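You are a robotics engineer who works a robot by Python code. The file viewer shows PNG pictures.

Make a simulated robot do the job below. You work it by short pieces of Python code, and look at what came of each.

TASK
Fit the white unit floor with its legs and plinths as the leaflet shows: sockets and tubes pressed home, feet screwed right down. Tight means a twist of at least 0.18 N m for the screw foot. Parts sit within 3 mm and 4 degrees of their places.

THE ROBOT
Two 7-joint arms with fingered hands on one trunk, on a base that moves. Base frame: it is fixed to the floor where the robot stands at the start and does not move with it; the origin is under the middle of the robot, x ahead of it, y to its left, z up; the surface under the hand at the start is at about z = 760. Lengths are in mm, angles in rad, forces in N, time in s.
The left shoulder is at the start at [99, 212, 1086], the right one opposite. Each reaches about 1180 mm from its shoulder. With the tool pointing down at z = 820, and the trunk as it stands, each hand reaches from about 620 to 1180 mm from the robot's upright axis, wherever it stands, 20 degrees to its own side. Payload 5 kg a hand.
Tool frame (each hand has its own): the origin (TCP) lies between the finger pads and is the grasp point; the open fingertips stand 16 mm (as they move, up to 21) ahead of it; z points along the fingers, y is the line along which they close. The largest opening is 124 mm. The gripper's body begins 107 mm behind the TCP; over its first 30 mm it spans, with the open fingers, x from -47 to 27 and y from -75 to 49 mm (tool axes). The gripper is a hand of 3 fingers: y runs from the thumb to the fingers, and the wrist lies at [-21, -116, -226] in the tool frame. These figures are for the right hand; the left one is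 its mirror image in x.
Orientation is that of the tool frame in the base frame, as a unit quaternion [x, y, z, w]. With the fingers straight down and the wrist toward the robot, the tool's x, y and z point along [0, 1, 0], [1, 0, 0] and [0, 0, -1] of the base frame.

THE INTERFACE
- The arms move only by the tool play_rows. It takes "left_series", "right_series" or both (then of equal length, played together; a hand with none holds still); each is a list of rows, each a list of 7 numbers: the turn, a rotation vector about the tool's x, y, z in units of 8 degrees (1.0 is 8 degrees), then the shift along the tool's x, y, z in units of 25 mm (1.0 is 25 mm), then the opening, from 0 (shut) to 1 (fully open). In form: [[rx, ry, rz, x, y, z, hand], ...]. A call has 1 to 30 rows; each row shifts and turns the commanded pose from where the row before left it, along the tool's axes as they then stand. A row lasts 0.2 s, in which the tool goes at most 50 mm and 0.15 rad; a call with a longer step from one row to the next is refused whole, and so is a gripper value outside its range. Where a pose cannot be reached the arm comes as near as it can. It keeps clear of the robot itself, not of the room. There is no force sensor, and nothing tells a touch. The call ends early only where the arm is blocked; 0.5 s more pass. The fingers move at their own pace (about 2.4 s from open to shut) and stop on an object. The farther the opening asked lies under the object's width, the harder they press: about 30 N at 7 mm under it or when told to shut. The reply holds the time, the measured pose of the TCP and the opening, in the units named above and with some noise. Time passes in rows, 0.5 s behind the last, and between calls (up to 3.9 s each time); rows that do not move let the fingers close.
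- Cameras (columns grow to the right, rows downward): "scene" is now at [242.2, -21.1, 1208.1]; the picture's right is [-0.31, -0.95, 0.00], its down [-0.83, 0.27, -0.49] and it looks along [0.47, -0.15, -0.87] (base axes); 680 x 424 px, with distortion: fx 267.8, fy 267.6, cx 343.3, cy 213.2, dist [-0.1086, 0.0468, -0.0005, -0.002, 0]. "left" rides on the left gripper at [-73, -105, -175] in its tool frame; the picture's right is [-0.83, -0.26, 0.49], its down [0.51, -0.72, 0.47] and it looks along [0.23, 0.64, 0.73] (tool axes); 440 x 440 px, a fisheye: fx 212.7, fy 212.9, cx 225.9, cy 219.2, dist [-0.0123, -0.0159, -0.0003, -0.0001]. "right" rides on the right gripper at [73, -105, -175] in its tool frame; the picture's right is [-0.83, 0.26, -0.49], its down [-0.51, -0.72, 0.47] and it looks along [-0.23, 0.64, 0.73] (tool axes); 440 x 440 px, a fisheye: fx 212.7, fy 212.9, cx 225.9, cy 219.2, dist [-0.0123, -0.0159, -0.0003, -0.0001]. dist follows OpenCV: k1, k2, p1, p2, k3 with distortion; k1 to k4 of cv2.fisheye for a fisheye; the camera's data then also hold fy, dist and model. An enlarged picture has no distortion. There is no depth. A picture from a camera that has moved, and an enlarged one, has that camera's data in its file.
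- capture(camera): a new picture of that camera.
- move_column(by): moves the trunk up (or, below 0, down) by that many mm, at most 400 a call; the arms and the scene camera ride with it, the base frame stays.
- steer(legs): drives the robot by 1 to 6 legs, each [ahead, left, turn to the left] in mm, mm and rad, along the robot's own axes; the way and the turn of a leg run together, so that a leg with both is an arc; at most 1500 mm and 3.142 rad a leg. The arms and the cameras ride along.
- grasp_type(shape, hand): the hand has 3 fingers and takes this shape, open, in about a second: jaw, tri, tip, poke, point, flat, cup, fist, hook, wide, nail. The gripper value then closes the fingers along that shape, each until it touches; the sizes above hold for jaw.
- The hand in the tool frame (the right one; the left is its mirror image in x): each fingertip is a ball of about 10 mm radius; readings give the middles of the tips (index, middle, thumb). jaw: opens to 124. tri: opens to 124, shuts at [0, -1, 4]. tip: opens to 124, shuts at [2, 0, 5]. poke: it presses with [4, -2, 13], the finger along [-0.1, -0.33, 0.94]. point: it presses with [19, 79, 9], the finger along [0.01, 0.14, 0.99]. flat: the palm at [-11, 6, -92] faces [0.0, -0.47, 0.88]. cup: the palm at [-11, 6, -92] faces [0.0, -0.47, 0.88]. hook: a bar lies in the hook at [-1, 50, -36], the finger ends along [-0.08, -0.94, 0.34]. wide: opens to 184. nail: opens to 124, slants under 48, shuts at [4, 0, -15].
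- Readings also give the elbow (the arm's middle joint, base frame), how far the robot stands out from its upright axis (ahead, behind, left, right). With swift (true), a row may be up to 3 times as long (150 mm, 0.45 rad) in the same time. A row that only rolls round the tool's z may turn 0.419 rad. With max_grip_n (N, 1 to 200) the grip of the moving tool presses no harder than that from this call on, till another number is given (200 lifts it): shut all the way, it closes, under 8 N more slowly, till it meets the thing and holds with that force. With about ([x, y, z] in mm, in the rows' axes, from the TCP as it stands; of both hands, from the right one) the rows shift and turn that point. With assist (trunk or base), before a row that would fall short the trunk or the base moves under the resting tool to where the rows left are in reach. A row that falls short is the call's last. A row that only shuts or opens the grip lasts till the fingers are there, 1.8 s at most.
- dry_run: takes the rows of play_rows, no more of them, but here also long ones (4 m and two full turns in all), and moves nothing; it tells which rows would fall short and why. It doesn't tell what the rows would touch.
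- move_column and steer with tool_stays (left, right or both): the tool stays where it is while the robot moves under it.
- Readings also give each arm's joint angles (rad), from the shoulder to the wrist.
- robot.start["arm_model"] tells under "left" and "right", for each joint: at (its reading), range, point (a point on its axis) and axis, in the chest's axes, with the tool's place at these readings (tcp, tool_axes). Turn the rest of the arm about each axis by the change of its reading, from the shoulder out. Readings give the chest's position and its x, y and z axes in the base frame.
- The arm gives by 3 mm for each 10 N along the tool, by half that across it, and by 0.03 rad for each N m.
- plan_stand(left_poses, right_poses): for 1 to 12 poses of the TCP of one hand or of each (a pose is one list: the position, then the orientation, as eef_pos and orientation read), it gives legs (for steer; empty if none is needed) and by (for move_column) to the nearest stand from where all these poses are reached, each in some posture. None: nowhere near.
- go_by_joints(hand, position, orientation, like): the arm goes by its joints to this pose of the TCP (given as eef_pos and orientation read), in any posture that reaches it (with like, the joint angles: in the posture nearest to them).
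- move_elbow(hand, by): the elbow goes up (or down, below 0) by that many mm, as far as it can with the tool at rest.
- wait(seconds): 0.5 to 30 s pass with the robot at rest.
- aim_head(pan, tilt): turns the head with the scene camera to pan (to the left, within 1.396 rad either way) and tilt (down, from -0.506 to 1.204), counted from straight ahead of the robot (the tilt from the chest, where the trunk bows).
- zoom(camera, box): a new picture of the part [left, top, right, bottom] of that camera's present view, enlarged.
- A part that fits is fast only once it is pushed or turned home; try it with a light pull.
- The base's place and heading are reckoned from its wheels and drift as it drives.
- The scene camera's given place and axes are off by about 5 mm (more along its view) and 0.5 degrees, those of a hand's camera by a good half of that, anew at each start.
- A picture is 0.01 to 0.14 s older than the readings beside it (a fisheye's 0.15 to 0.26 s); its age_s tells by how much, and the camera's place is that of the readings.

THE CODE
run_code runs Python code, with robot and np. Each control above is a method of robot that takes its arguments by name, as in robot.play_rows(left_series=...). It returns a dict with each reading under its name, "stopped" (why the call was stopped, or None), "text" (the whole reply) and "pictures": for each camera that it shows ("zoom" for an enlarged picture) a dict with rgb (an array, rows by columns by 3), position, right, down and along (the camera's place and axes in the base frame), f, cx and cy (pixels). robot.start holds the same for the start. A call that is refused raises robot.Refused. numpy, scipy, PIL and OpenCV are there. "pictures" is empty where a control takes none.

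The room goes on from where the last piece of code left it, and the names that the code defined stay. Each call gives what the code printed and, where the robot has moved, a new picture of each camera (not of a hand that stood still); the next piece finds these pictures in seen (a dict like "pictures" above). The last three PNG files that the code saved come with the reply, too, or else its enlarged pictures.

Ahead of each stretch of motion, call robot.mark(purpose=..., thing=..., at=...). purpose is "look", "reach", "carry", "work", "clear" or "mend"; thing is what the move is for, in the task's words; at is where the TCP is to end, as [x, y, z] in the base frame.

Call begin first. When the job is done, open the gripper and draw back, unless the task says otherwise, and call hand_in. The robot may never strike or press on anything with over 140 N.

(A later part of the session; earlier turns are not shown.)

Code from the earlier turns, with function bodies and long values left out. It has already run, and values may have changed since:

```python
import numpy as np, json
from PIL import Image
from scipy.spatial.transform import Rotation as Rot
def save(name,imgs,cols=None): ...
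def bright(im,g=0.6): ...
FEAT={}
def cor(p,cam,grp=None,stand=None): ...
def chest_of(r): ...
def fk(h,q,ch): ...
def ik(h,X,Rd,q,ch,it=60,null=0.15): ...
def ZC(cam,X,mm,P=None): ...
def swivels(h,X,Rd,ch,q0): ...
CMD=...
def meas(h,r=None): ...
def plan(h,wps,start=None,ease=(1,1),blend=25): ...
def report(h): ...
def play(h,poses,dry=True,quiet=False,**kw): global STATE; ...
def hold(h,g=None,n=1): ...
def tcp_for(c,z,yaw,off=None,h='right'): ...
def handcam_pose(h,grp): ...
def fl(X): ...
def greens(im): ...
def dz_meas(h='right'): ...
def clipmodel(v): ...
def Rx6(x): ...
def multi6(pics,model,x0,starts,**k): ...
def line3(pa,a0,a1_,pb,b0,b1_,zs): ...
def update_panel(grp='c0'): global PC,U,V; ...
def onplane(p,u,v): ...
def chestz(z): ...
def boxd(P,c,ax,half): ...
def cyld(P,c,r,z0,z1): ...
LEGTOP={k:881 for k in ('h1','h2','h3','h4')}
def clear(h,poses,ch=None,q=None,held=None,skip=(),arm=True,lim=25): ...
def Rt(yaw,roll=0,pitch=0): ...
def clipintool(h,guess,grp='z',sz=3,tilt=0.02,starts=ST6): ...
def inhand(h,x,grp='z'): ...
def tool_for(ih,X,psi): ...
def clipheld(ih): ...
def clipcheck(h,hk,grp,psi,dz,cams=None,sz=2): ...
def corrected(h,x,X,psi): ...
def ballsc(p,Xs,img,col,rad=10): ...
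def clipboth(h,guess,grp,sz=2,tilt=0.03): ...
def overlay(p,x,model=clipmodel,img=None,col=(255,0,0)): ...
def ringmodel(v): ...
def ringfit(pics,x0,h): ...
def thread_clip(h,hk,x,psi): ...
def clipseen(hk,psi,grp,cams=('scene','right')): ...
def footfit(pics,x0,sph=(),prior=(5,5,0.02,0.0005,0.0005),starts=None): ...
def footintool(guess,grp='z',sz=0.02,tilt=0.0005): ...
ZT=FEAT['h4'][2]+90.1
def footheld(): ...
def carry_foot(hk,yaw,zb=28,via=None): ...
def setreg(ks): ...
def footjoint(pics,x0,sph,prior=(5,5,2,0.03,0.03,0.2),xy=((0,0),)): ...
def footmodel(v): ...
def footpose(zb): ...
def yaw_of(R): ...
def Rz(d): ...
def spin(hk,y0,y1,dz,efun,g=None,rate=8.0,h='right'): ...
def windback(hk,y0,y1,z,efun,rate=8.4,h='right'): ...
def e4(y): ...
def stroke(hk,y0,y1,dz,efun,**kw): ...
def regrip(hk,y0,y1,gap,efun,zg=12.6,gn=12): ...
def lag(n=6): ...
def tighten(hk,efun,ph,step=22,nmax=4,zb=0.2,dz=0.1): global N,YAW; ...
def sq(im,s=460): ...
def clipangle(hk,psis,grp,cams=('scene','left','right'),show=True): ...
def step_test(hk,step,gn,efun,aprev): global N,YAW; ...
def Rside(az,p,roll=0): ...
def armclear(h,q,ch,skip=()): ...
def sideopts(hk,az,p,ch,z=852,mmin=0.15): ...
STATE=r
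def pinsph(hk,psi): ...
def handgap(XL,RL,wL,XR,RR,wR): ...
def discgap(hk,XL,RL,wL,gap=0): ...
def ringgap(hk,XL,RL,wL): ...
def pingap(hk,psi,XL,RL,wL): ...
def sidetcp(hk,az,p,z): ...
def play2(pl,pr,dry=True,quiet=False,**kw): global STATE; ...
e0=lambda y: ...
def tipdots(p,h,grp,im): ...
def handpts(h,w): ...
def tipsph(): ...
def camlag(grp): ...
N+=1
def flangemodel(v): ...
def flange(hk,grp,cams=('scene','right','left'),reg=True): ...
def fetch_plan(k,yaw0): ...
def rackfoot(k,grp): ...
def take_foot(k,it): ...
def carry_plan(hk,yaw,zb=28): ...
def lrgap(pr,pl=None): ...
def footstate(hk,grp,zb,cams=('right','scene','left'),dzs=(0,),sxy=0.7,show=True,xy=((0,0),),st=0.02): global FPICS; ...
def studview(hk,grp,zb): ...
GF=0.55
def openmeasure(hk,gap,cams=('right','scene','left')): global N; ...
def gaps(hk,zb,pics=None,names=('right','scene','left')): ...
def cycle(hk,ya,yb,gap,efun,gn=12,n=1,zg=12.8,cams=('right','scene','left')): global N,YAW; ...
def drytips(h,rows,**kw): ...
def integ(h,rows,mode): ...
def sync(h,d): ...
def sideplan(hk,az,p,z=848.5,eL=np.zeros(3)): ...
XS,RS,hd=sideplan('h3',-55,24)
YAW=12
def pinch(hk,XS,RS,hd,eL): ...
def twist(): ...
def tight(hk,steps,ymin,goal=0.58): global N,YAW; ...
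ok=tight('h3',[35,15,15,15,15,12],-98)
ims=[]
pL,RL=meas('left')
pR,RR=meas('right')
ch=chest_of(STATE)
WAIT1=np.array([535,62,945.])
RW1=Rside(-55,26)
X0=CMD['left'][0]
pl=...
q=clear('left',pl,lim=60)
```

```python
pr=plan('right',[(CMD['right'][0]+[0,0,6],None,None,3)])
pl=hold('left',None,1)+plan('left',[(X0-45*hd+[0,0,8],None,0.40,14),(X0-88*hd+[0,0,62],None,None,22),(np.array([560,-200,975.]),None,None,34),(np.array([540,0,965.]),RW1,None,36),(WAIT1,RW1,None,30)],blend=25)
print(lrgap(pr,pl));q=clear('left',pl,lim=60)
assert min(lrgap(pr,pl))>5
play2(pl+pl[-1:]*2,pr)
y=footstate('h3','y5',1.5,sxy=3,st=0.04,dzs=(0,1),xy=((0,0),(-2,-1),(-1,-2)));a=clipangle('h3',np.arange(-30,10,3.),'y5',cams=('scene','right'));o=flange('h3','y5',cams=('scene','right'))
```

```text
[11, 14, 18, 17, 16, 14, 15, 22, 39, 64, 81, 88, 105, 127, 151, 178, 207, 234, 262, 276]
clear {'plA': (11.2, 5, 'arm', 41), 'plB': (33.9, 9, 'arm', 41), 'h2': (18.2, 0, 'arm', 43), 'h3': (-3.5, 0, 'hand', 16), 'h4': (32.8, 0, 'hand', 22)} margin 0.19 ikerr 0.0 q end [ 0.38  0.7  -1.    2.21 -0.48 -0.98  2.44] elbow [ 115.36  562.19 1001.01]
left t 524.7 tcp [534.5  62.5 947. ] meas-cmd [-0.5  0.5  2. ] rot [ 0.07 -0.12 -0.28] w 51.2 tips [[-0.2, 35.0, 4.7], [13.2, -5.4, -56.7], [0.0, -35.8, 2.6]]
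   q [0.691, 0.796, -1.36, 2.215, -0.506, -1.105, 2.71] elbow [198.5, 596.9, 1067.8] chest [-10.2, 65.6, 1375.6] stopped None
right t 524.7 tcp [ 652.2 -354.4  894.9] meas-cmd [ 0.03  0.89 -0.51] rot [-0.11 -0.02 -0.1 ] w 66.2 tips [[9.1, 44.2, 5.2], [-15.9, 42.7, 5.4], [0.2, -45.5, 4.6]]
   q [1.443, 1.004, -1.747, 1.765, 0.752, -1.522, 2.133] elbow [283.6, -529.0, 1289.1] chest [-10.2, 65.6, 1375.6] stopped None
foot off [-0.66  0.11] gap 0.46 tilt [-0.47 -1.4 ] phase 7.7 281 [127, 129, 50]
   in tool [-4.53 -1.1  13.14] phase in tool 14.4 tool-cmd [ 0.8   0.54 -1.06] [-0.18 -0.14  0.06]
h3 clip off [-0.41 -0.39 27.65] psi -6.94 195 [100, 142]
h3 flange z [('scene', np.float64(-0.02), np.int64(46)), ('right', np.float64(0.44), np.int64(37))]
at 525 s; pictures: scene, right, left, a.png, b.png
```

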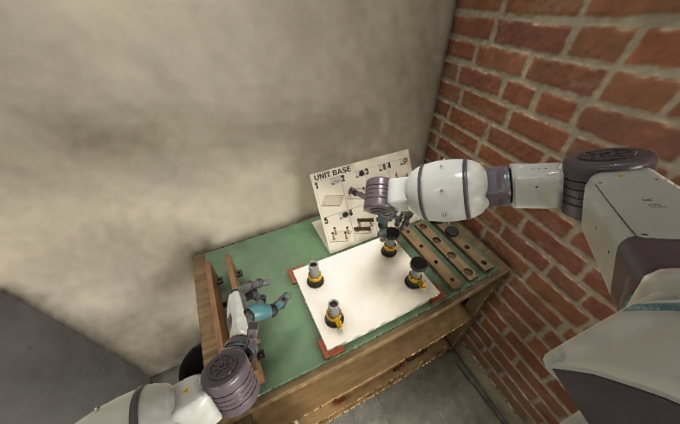

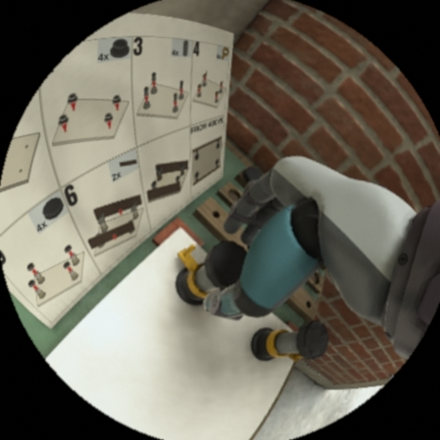

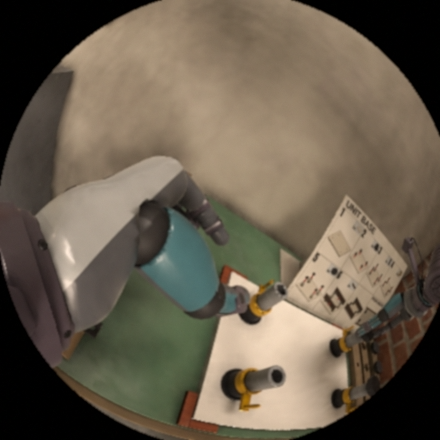

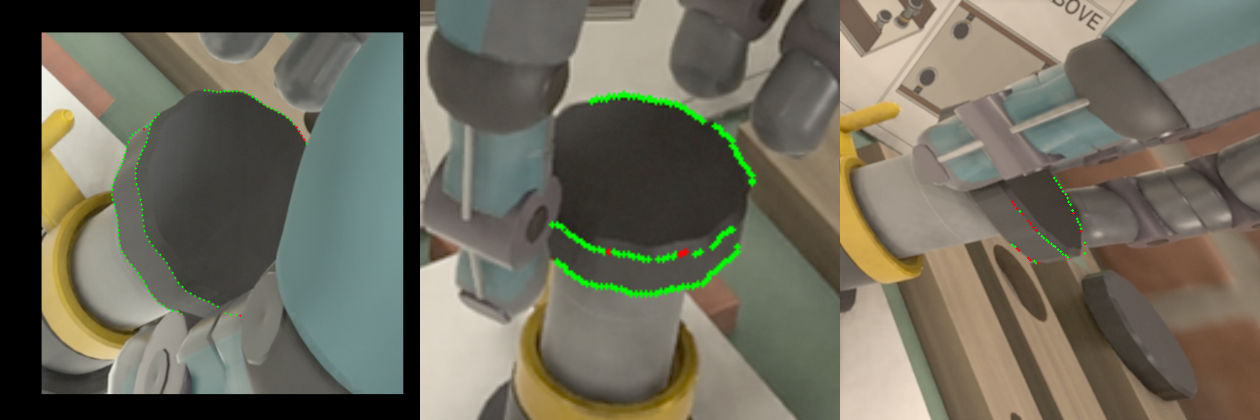

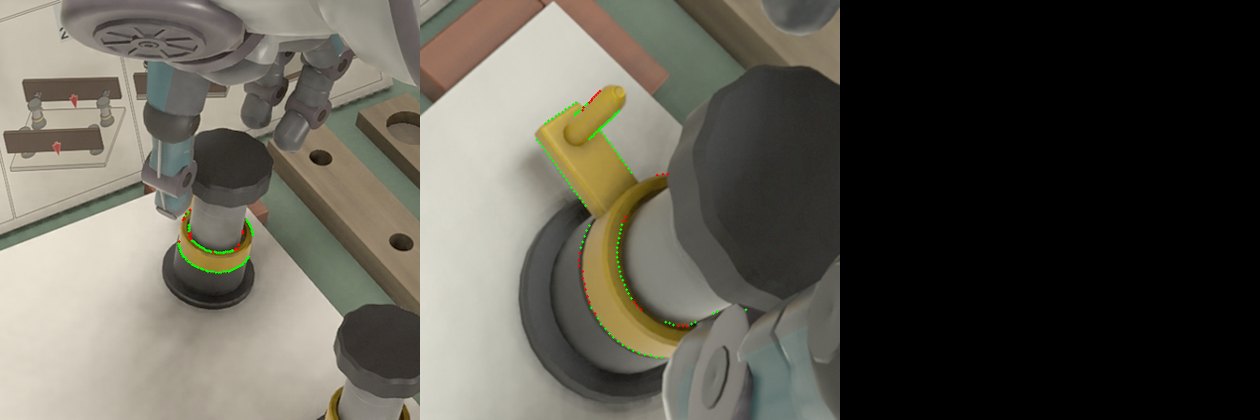

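```python
X=CMD['right'][0]+CMD['right'][1]@np.array([-1.2,0,0])+[0,0,-0.3]
robot.mark(purpose='work',thing='leg (turned till its clip points outward)',at=fl(X))
play('right',plan('right',[(X,None,0.0,3)])+[(X,CMD['right'][1],0.0)]*5,dry=False,max_grip_n=8)
ps=spin('h3',YAW,YAW+12,0,e0,rate=4);play('right',ps+ps[-1:]*2);YAW+=12
y=footstate('h3','y6',0.6,sxy=1,cams=('right','scene'));a=clipangle('h3',np.arange(-10,12,3.),'y6',cams=('scene','right'))
```

```text
right t 527.3 tcp [ 652.3 -355.6  895.9] meas-cmd [1.24 0.14 0.79] rot [-0.11 -0.02 -0.1 ] w 42.7 tips [[8.8, 29.1, 4.6], [-15.7, 30.1, 5.4], [0.3, -35.9, 3.9]]
   q [1.442, 1.005, -1.745, 1.765, 0.752, -1.52, 2.131] elbow [284.8, -529.1, 1287.9] chest [-10.2, 65.7, 1375.6] stopped None
right t 528.6 tcp [ 652.1 -355.4  895.8] meas-cmd [ 1.05 -0.08  0.69] rot [-0.03  0.11 -0.28] w 42.5 tips [[8.8, 29.1, 4.6], [-15.7, 30.1, 5.4], [1.3, -36.1, 3.9]]
   q [1.443, 1.052, -1.759, 1.806, 0.686, -1.4, 1.977] elbow [267.8, -543.8, 1293.9] chest [-9.0, 65.7, 1375.6] stopped None
foot off [-0.13 -0.6 ] gap 0.01 tilt [-0.18 -0.87] phase 17.4 188 [96, 101]
   in tool [-3.28 -1.22 13.82] phase in tool 16.5 tool-cmd [ 1.26 -0.05 -0.54] [ 0.02 -0.05 -0.11]
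h3 clip off [-0.04 -0.72 27.26] psi 3.02 210 [118, 134]
at 529 s; pictures: scene, right, a.png, b.png
```

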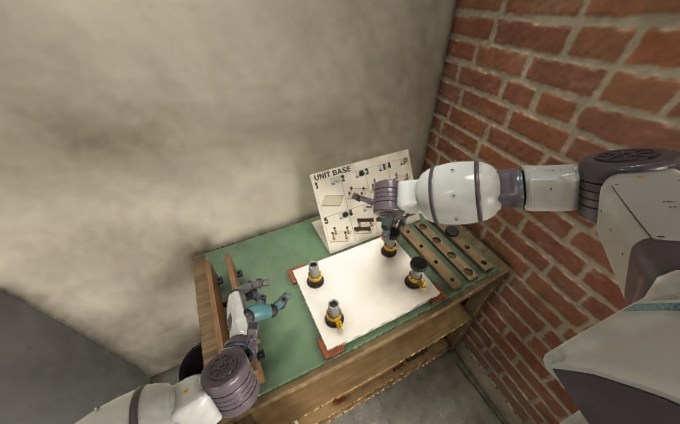

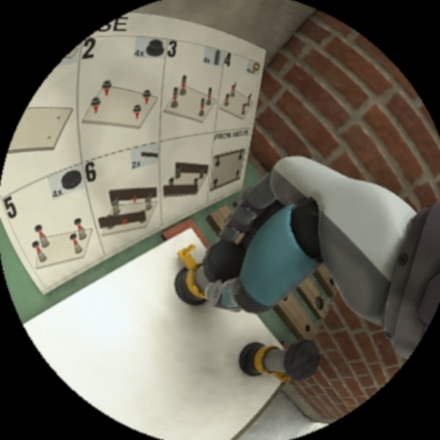

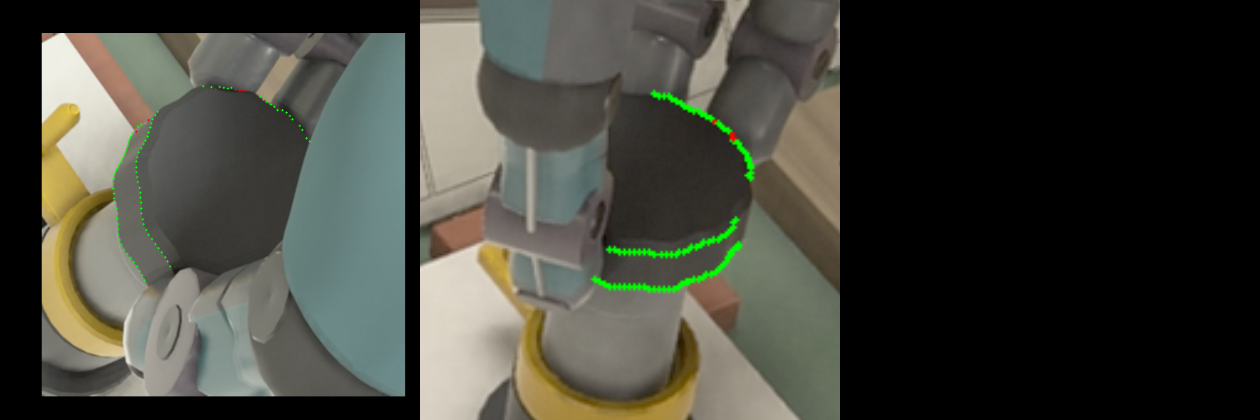

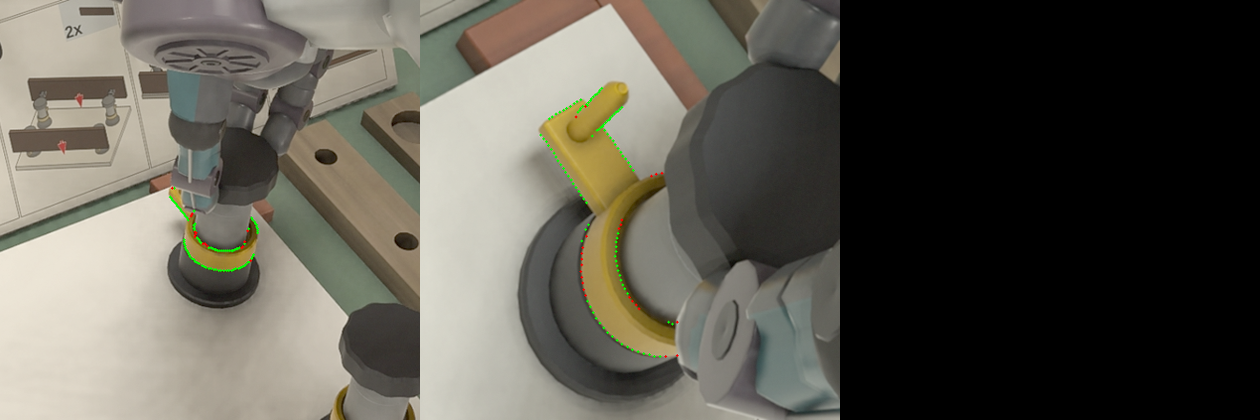

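```python
ps=spin('h3',YAW,YAW+2.2,0,e0,rate=2.2);play('right',ps+ps[-1:],quiet=True);YAW+=2.2
def seatpress(hk,grp,cams=('scene','right'),depth=14):
    X=CMD['right'][0].copy();X[2]=meas('right')[0][2]
    ps=hold('right',0.0,3)+plan('right',[(X-[0,0,depth],None,None,4)])
    robot.mark(purpose='work',thing='socket (pressed home through its foot)',at=fl(X))
    play('right',ps+ps[-1:]*2,max_grip_n=200);flange(hk,grp,cams);footstate(hk,grp,0.5,sxy=1,cams=cams,show=False)
    zc=meas('right')[0][2];ps=plan('right',[(np.r_[X[:2],zc+2.6],None,None,5)])
    robot.mark(purpose='work',thing='socket (light pull to check it)',at=fl(ps[-1][0]))
    play('right',ps+ps[-1:]*2);flange(hk,grp+'b',cams);footstate(hk,grp+'b',0.5,sxy=1,cams=cams)
seatpress('h3','y7')
a=clipangle('h3',np.arange(-4,12,3.),'y7b',cams=('scene','right'))
```

```text
right t 531.6 tcp [ 652.9 -354.2  892.7] meas-cmd [ 1.87  1.04 10.8 ] rot [ 0.04 -0.11 -0.09] w 39.8 tips [[8.7, 28.2, 5.5], [-15.2, 28.7, 5.3], [-0.7, -35.5, 4.4]]
   q [1.456, 1.054, -1.784, 1.805, 0.675, -1.363, 1.957] elbow [264.9, -544.5, 1295.5] chest [-12.2, 67.2, 1376.1] stopped None
h3 flange z [('scene', np.float64(0.06), np.int64(45)), ('right', np.float64(0.2), np.int64(46))]
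foot off [0.26 0.19] gap -0.07 tilt [-0.43 -0.75] phase 22.8 179 [91, 96]
   in tool [-4.17 -1.4  12.03] phase in tool 13.4 tool-cmd [ 2.42  1.19 10.81] [-0.07 -0.23 -0.04]
right t 533.3 tcp [ 651.  -355.5  894.6] meas-cmd [-0.03 -0.26 -0.7 ] rot [0.11 0.04 0.02] w 38.8 tips [[8.7, 28.2, 5.5], [-15.2, 28.7, 5.3], [-0.7, -35.5, 4.4]]
   q [1.456, 1.059, -1.777, 1.813, 0.677, -1.368, 1.95] elbow [265.5, -545.8, 1294.5] chest [-9.8, 67.0, 1376.1] stopped None
h3 flange z [('scene', np.float64(-0.28), np.int64(46)), ('right', np.float64(0.07), np.int64(44))]
foot off [ 0.12 -0.22] gap 0.04 tilt [-0.34 -0.54] phase 22.5 177 [87, 100]
   in tool [-4.03 -1.42 13.49] phase in tool 13.8 tool-cmd [ 2.22  0.68 -1.04] [ 0.02 -0.01  0.12]
h3 clip off [-0.19 -0.43 27.63] psi 8.71 203 [141, 136]
at 533 s; pictures: scene, right, a.png, b.png
```

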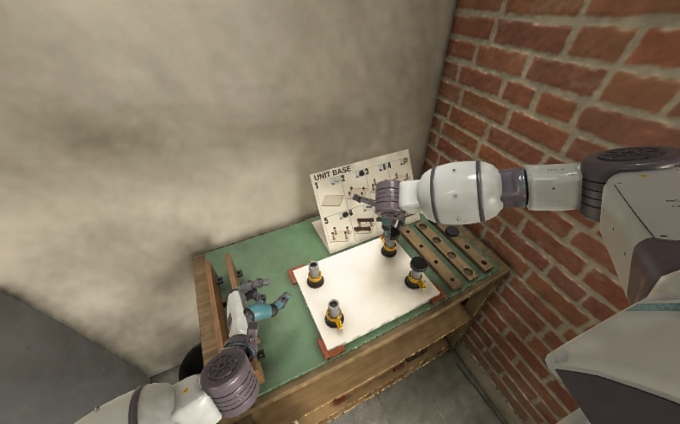

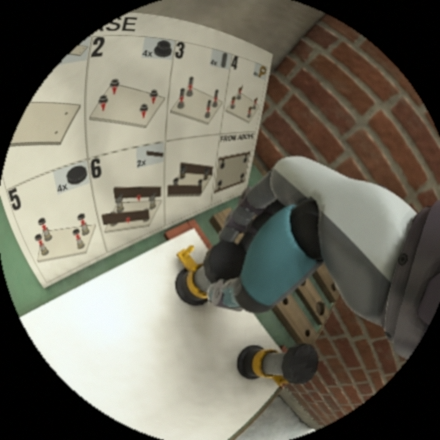

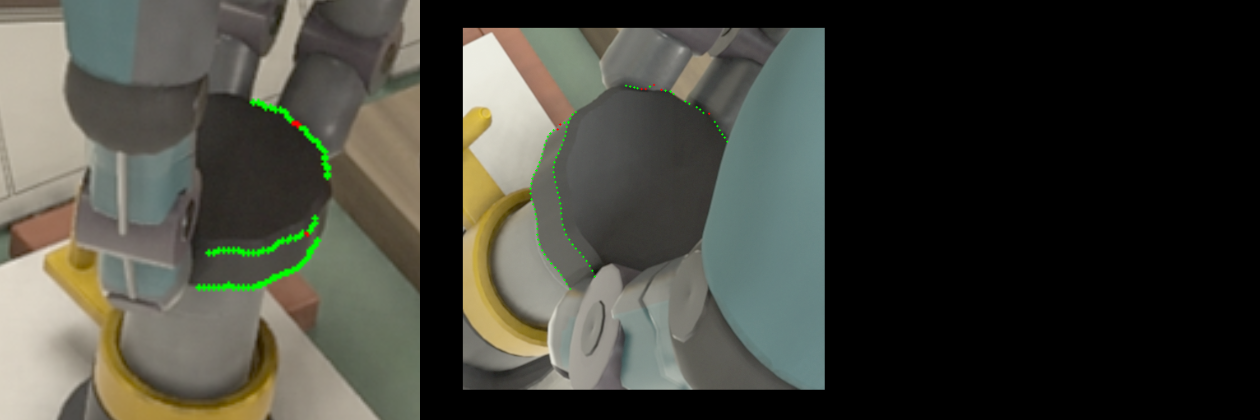

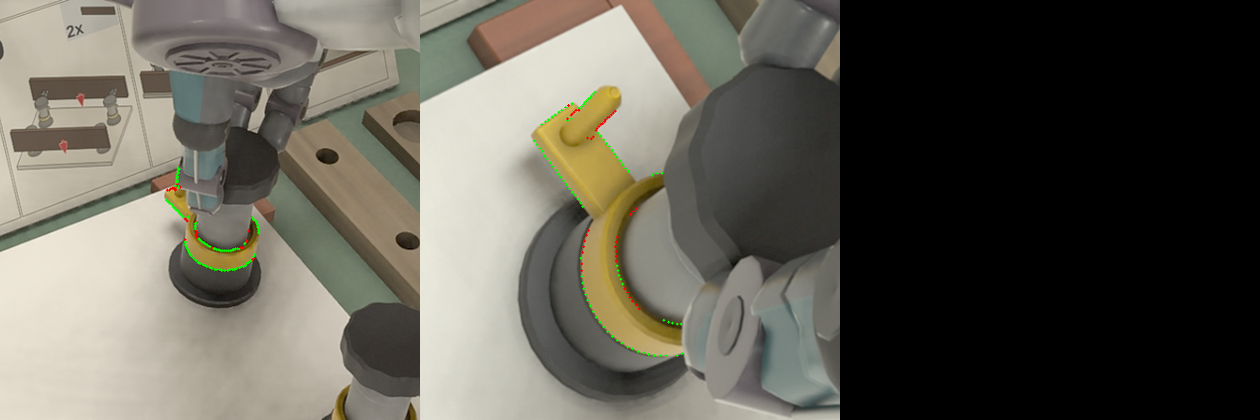

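```python
ps=spin('h3',YAW,YAW-3.6,1.5,e0,rate=2);robot.mark(purpose='work',thing='leg (turned till its clip points outward)',at=fl(ps[-1][0]))
play('right',ps+ps[-1:],quiet=True);YAW-=3.6
robot.mark(purpose='clear',thing='screw foot',at=fl(CMD['right'][0]+[0,0,30]))
play('right',hold('right',GF,1),dry=False)
a=clipangle('h3',np.arange(-4,12,3.),'y8',cams=('scene','right'));y=footstate('h3','y8',0.3,sxy=1,cams=('right','scene'))
y=footstate('h4','y8',0.8,sxy=0.05,st=0.002,cams=('right','scene'),dzs=(0,-1),show=False);o=gaps('h4',0.6,names=('right','scene'));o=flange('h4','y8',('scene','right'))
```

```text
right t 535.8 tcp [ 652.4 -355.3  893.8] meas-cmd [ 1.35  0.07 -0.  ] rot [-0.08 -0.14 -0.08] w 68.0 tips [[9.1, 42.9, 4.9], [-16.2, 43.7, 4.8], [-0.1, -45.5, 3.7]]
   q [1.449, 1.047, -1.766, 1.803, 0.689, -1.407, 1.998] elbow [268.1, -542.9, 1292.4] chest [-10.0, 67.1, 1376.2] stopped None
h3 clip off [-0.21 -0.76 27.51] psi 6.89 183 [93, 137]
foot off [-0.19 -0.39] gap 0.36 tilt [-0.16 -0.85] phase 20.9 226 [127, 105]
   in tool [-4.07 -1.84 12.17] phase in tool 11.8 tool-cmd [ 2.18  0.07 -0.52] [-0.03 -0.22  0.15]
foot off [ 0.09 -0.03] gap 0.11 tilt [-0.09 -0.13] phase 22.8 244 [127, 169]
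   in tool [-135.68  -73.27   11.83] phase in tool 9.9 tool-cmd [ 2.19  0.07 -0.52] [-0.03 -0.22  0.15]
[('right', 0.21, 22.5, 0.5, 126), ('scene', 0.11, 21.1, 0, 142)]
h4 flange z [('scene', np.float64(0.15), np.int64(46)), ('right', np.float64(0.0), np.int64(45))]
at 536 s; pictures: scene, right, b.png, a.png
```

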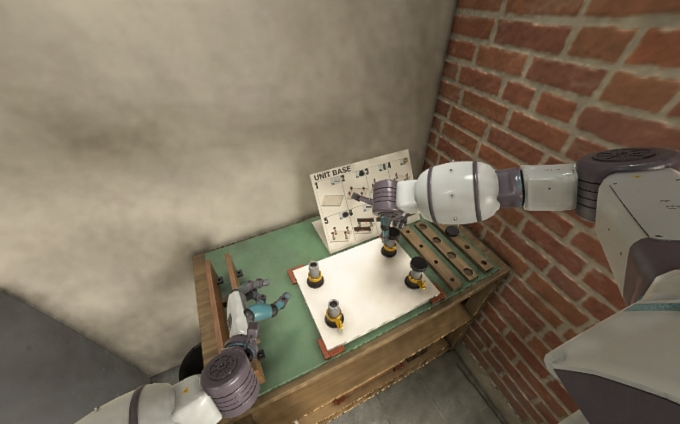

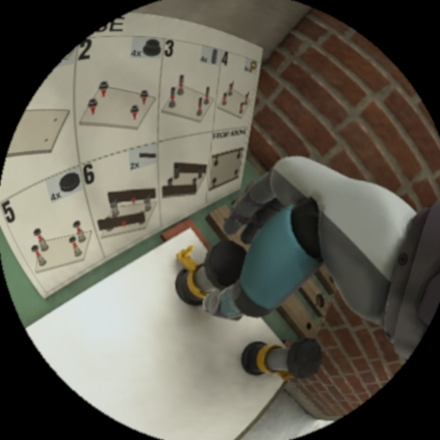

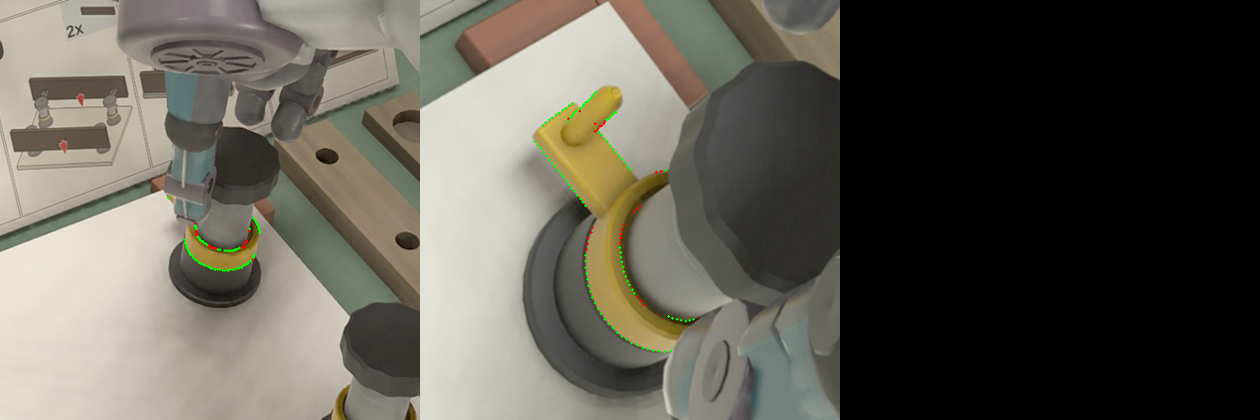

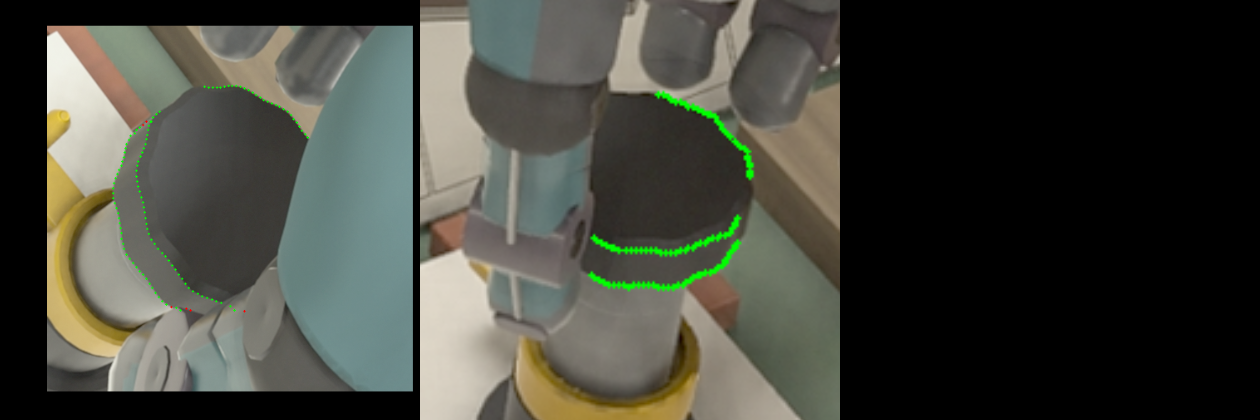

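```python
sync('right',[1.5,0,0]);GF=0.52
ps,t=fetch_plan('f2',YAW);print(len(ps));q=clear('right',ps,lim=35)
robot.mark(purpose='reach',thing='screw foot',at=fl(t))
play('right',ps+ps[-1:]*2);YAW=2
it=rackfoot('f2','w6')
```

```text
19
clear {'brick': (34.1, 16, 'arm', 41), 'h3': (3.7, 0, 'hand', 16), 'f1': (16.9, 18, 'hand', 0), 'f2': (17.0, 18, 'hand', 16)} margin 0.57 ikerr 0.0 q end [ 1.26  1.3  -1.69  1.24  1.83 -0.36 -0.26] elbow [ 152.5  -596.41 1297.54]
right t 540.1 tcp [ 633.9 -633.8  832.9] meas-cmd [-2.26 -0.09 -1.6 ] rot [ 0.32  0.17 -0.06] w 64.7 tips [[8.9, 41.2, 5.8], [-15.3, 42.1, 4.8], [-0.4, -42.9, 3.9]]
   q [1.353, 1.302, -1.815, 1.25, 1.878, -0.335, -0.274] elbow [157.8, -597.4, 1310.2] chest [-10.0, 67.1, 1376.2] stopped None
foot [ 0.74 -0.25  0.36] 118 in tool [-3.26  1.02 40.44] tool-cmd [-1.06 -0.15  0.31]
at 540 s; pictures: scene, right, a.png
```

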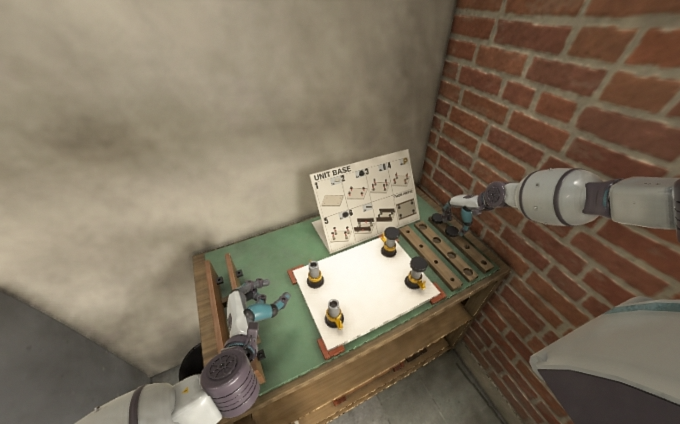

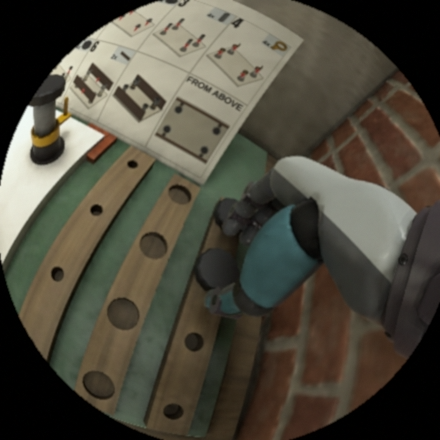

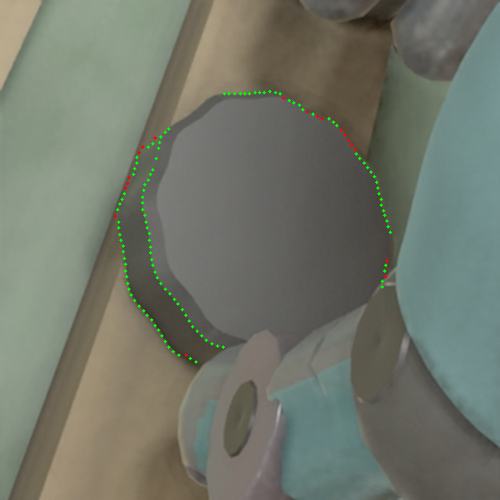

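```python
take_foot('f2',it);sync('right',[-1.2,0,0])
def carry_plan(hk,yaw,zb=28,vias=()):
    g=CMD['right'][0].copy();t=tcp_for(FEAT[hk],ZT+15+zb,yaw);n=len(vias)
    w=[(g+[0,0,26],None,None,9),(g+[-8,25,90],5,None,26)]+[(np.array(v[:3],float),v[3],None,40) for v in vias]+[(t+[0,0,14],yaw,None,30),(t,yaw,None,8)]
    return plan('right',w,blend=25),t
ps,t=carry_plan('h1',165,vias=[(600,-510,950,30),(580,-330,955,80),(605,-150,948,135)]);print(len(ps));clear('right',ps,held=footheld(),lim=35);print(min(lrgap(ps)))
robot.mark(purpose='carry',thing='screw foot',at=fl(t-[0,0,14]))
play('right',ps+ps[-1:]*2);YAW=165
y1=studview('h1','w7',28)
```

```text
right t 543.0 tcp [ 637.2 -633.6  808.5] meas-cmd [-0.89  0.3  -0.16] rot [ 0.32  0.17 -0.06] w 40.6 tips [[8.8, 29.4, 4.1], [-15.0, 31.0, 4.9], [0.1, -33.8, 3.2]]
   q [1.332, 1.267, -1.838, 1.204, 1.967, -0.298, -0.349] elbow [169.4, -590.6, 1298.2] chest [-8.7, 66.9, 1374.3] stopped None
31
clear {'brick': (32.5, 4, 'arm', 43), 'table': (4.5, 0, 'held', 37), 'h1': (6.8, 30, 'held', 37), 'f1': (14.2, 0, 'hand', 1)} margin 0.32 ikerr 0.0 q end [ 1.45  0.55 -1.61  1.34  1.94 -1.67 -2.11] elbow [ 421.31 -365.06 1255.13]
84
right t 550.3 tcp [625.4 -68.3 922.4] meas-cmd [ 0.48  0.84 -1.35] rot [-0.07  0.09 -0.11] w 40.2 tips [[9.6, 30.2, 4.2], [-15.8, 31.2, 4.3], [0.1, -33.8, 3.2]]
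   q [1.541, 0.538, -1.765, 1.328, 2.046, -1.592, -2.145] elbow [431.8, -361.0, 1290.7] chest [-10.3, 67.1, 1374.9] stopped None
off [0.01 0.04] gap 26.8 tilt [0.14 0.13] 85 in tool [-3.44 -0.47 14.6 ] stud end [-0.03  0.08] tool-cmd [ 0.37 -0.51 -1.63]
at 550 s; pictures: scene, right, b.png
```

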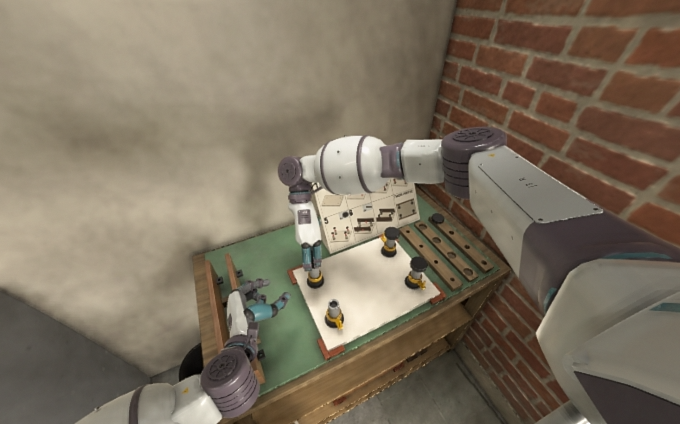

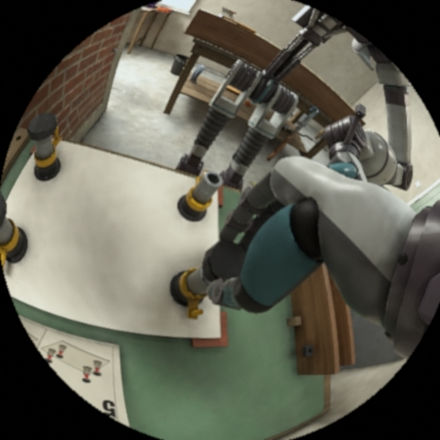

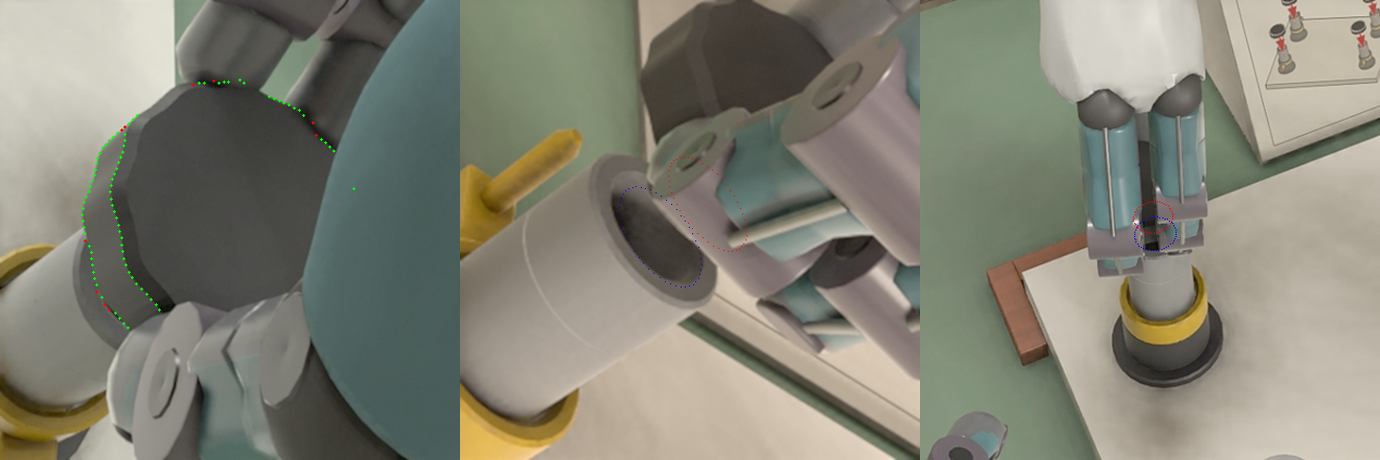

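```python
X=CMD['right'][0]+[0.2,0.2,-15.6]
ps=plan('right',[(X+[0,0,7],None,None,4),(X,None,None,2.5)],blend=0.1)
robot.mark(purpose='work',thing='screw foot',at=fl(X))
play('right',ps+ps[-1:]*2)
y1=studview('h1','w8',14.2)
b=np.array(Image.open('b.png')) if 'Image' in globals() else None
a=clipangle('h1',np.arange(-4,12,3.),'w8',show=False)
```

```text
right t 551.9 tcp [626.6 -67.6 910. ] meas-cmd [1.48 1.34 1.85] rot [0.   0.   0.05] w 40.4 tips [[8.3, 29.4, 4.7], [-16.0, 30.0, 4.0], [1.7, -33.4, 3.7]]
   q [1.524, 0.531, -1.763, 1.312, 2.033, -1.587, -2.154] elbow [433.6, -358.0, 1276.5] chest [-10.8, 67.1, 1375.0] stopped None
off [0.27 0.36] gap 14.5 tilt [-0.45  0.66] 86 in tool [-3.31 -0.74 14.6 ] stud end [0.08 0.22] tool-cmd [ 0.19 -0.19  1.74]
h1 clip off [ 0.11  0.05 27.97] psi 3.69 261 [102, 109, 123]
at 552 s; pictures: scene, right, b.png
```

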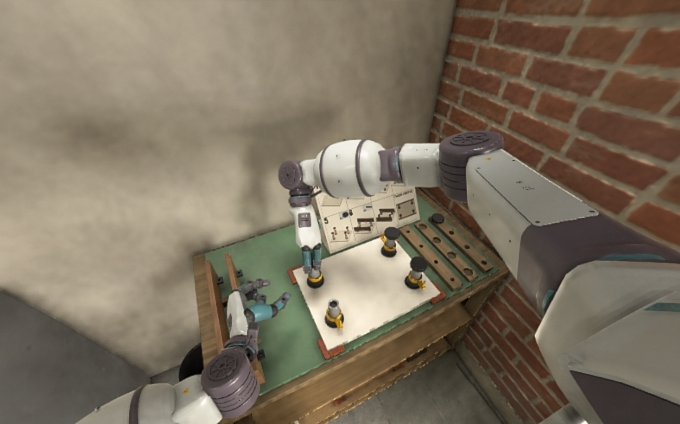

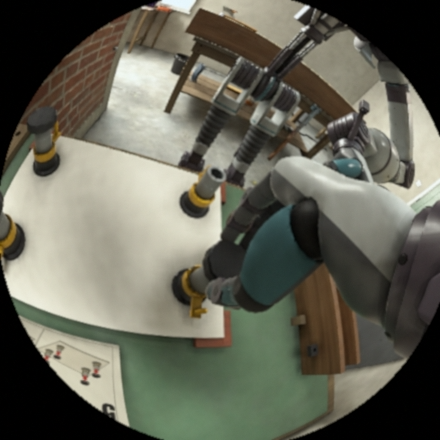

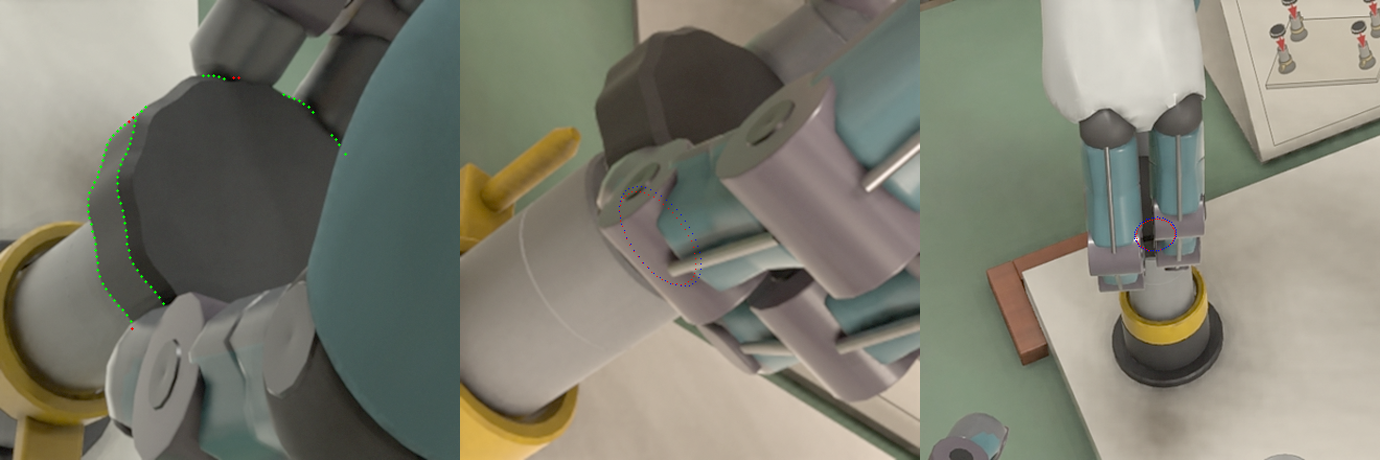

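```python
def stroke(hk,y0,y1,dz,efun,push=0,**kw):
    ps=spin(hk,y0,y1,dz,efun,rate=8.56);ps=[(X-[0,0,push*min(1,(i+1)/3)],R,g) for i,(X,R,g) in enumerate(ps)]
    robot.mark(purpose='work',thing='screw foot',at=fl(ps[-1][0]))
    play('right',ps,**kw)
def openmeasure(hk,gap,cams=('right','scene','left')):
    global N
    robot.mark(purpose='reach',thing='screw foot (new grip for the next turn)',at=fl(CMD['right'][0]))
    play('right',hold('right',GF,1),dry=False,quiet=True);grp='s%d'%N;N+=1
    y=footstate(hk,grp,gap,cams=cams,sxy=1.5,st=0.015,dzs=(0,1,-1),xy=((0,0),(1.2,0),(-1.2,0),(0,1.2),(0,-1.2)))
    pt,_=handcam_pose('right',grp);dm=meas('right')[0]-CMD['right'][0];dc=pt-CMD['right'][0];d=0.4*dm+0.4*dc;d[2]*=0.6
    print('   meas-cmd',dm,'sync',d);sync('right',d)
    return y[2]-FEAT[hk][2]-90.1,y[:3]-FEAT[hk]
def cycle(hk,ya,yb,gap,efun=e0,gn=12,n=1,zg=13.2,cams=('right','scene','left')):
    """starts and ends with the fingers open"""
    global YAW,N
    for k in range(n):
        ps=windback(hk,YAW,ya,ZT+gap+zg,efun,rate=8.56)
        robot.mark(purpose='reach',thing='screw foot (new grip for the next turn)',at=fl(ps[-1][0]))
        play('right',ps,quiet=True);dm=meas('right')[0]-CMD['right'][0]
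        play('right',hold('right',0.0,4),dry=False,quiet=True,max_grip_n=gn);t0=STATE['right_fingertips']
        dz=3.35*(ya-yb-1.5)/360
        stroke(hk,ya,yb,dz,efun,push=3.0,quiet=True);YAW=yb;gap-=dz
        print('t %.1f'%STATE['clock'],'meas-cmd at grip',dm,'dz',round(dz_meas(),1),'tips',t0,STATE['right_fingertips'])
        g,off=openmeasure(hk,gap,cams);print('predicted %.2f seen %.2f'%(gap,g))
        if abs(gap-g)>1.3 or np.linalg.norm(off[:2])>1.6: print('unexpected');return gap
    return gap
GF=0.55
ps=spin('h1',165,-83,2.2,e0,rate=8.56);print(min(lrgap(ps)));clear('right',ps,skip=('h1',),lim=40)
stroke('h1',165,-83,2.2,e0,push=0.7);YAW=-83
g,off=openmeasure('h1',11.9)
if abs(g-11.9)<1.2 and np.linalg.norm(off[:2])<1.6: gap=cycle('h1',165,-83,11.85,n=1)
```

```text
78
clear {} margin 0.00 ikerr 12.4 q end [ 1.31  0.52 -1.54  1.7   0.87 -2.01  2.6 ] elbow [ 405.96 -350.35 1197.75]
right t 558.3 tcp [630.3 -66.2 907. ] meas-cmd [0.91 0.69 1.75] rot [-0.09 -0.35 -0.12] w 40.4 tips [[8.1, 28.9, 4.2], [-16.0, 30.0, 4.0], [-1.1, -34.2, 2.7]]
   q [1.395, 0.515, -1.649, 1.71, 0.953, -1.957, 2.66] elbow [422.3, -350.5, 1230.1] chest [-10.1, 67.3, 1374.8] stopped None
foot off [0.29 0.07] gap 11.56 tilt [-0.53 -0.98] phase 26.6 340 [139, 167, 91]
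   in tool [-2.47 -0.33 11.3 ] phase in tool 10.4 tool-cmd [-0.06  0.49 -1.62] [-0.15 -0.08 -0.05]
   meas-cmd [ 0.21  1.79 -1.35] sync [ 0.06  0.91 -0.71]
t 574.8 meas-cmd at grip [ 0.18 -0.36 -1.8 ] dz -0.5 tips [[8.4, 29.3, 5.6], [-15.8, 31.2, 5.3], [-0.1, -34.6, 3.5]] [[8.4, 29.3, 5.6], [-15.4, 30.3, 3.4], [-0.8, -34.7, 3.3]]
foot off [ 0.22 -0.32] gap 9.26 tilt [ 0.17 -0.79] phase 19.7 336 [127, 177, 80]
   in tool [-2.56 -2.25  8.83] phase in tool 17.2 tool-cmd [-0.04 -1.67 -1.64] [-0.28  0.04 -0.05]
   meas-cmd [-2.05 -1.5  -1.01] sync [-0.84 -1.27 -0.64]
predicted 9.56 seen 9.26
at 576 s; pictures: scene, right, a.png
```

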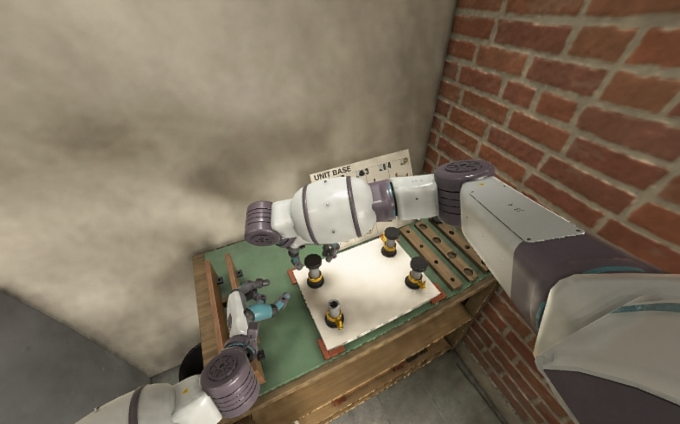

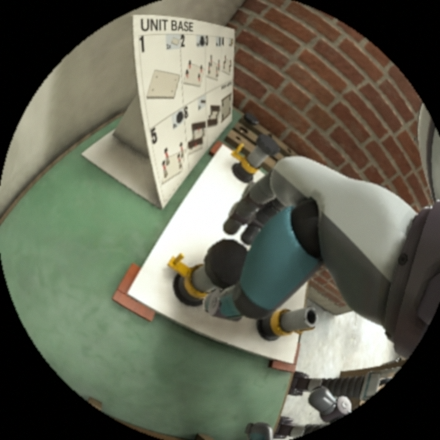

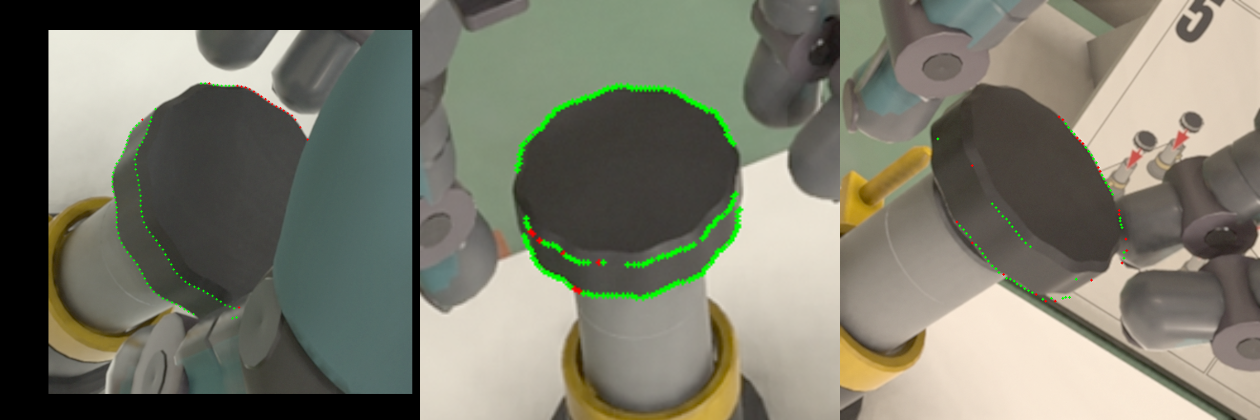

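```python
gap=cycle('h1',165,-83,9.35,n=3,zg=14.5);print(gap)
a=clipangle('h1',np.arange(-10,12,3.),'s%d'%(N-1));o=flange('h1','s%d'%(N-1),reg=False)
```

```text
t 591.2 meas-cmd at grip [ 1.18  0.64 -0.  ] dz 1.5 tips [[8.1, 30.1, 5.2], [-16.5, 30.4, 5.4], [0.8, -35.2, 2.5]] [[8.1, 30.1, 5.2], [-16.5, 30.4, 5.4], [-1.5, -35.1, 2.5]]
foot off [ 0.59 -0.12] gap 6.90 tilt [ 0.05 -0.63] phase 13.7 325 [123, 168, 83]
   in tool [-4.02 -3.05 10.27] phase in tool 23.4 tool-cmd [ 1.87 -2.06 -1.36] [-0.3  -0.01  0.15]
   meas-cmd [ 1.25 -1.2   0.79] sync [ 1.25 -1.31 -0.14]
predicted 7.06 seen 6.90
t 607.4 meas-cmd at grip [-0.32  1.64 -0.91] dz -0.3 tips [[8.8, 27.8, 4.9], [-15.7, 29.1, 4.6], [-0.5, -36.5, 2.7]] [[8.6, 28.4, 5.3], [-15.3, 29.2, 5.2], [-0.5, -36.5, 2.7]]
foot off [-0.28  0.46] gap 4.79 tilt [-0.59 -0.93] phase 6.5 345 [126, 179, 69]
   in tool [-2.75 -2.34 10.19] phase in tool 0.6 tool-cmd [-0.33 -0.94 -1.26] [-0.28  0.07  0.1 ]
   meas-cmd [0.25 0.5  0.89] sync [-0.03 -0.18 -0.09]
predicted 4.76 seen 4.79
t 623.7 meas-cmd at grip [-1.42 -1.66 -0.01] dz 0.5 tips [[7.7, 29.7, 5.2], [-16.7, 32.8, 4.9], [-0.6, -34.8, 3.5]] [[8.5, 30.3, 4.2], [-15.6, 31.2, 5.1], [-0.2, -33.8, 3.7]]
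foot off [-0.8  -0.86] gap 2.42 tilt [ 0.1  -1.26] phase 29.7 328 [123, 175, 67]
   in tool [-3.32 -1.62  9.57] phase in tool 7.3 tool-cmd [-0.35 -1.5  -1.97] [-0.22  0.21  0.03]
   meas-cmd [-0.15 -0.9  -1.02] sync [-0.2  -0.96 -0.72]
predicted 2.47 seen 2.42
2.4685416666666655
h1 clip off [-0.12 -0.7  27.51] psi -4.58 254 [101, 78, 152]
h1 flange z [('scene', np.float64(0.25), np.int64(47)), ('right', np.float64(0.91), np.int64(40)), ('left', np.float64(-1.0), np.int64(8))]
at 625 s; pictures: scene, right, a.png, b.png
```

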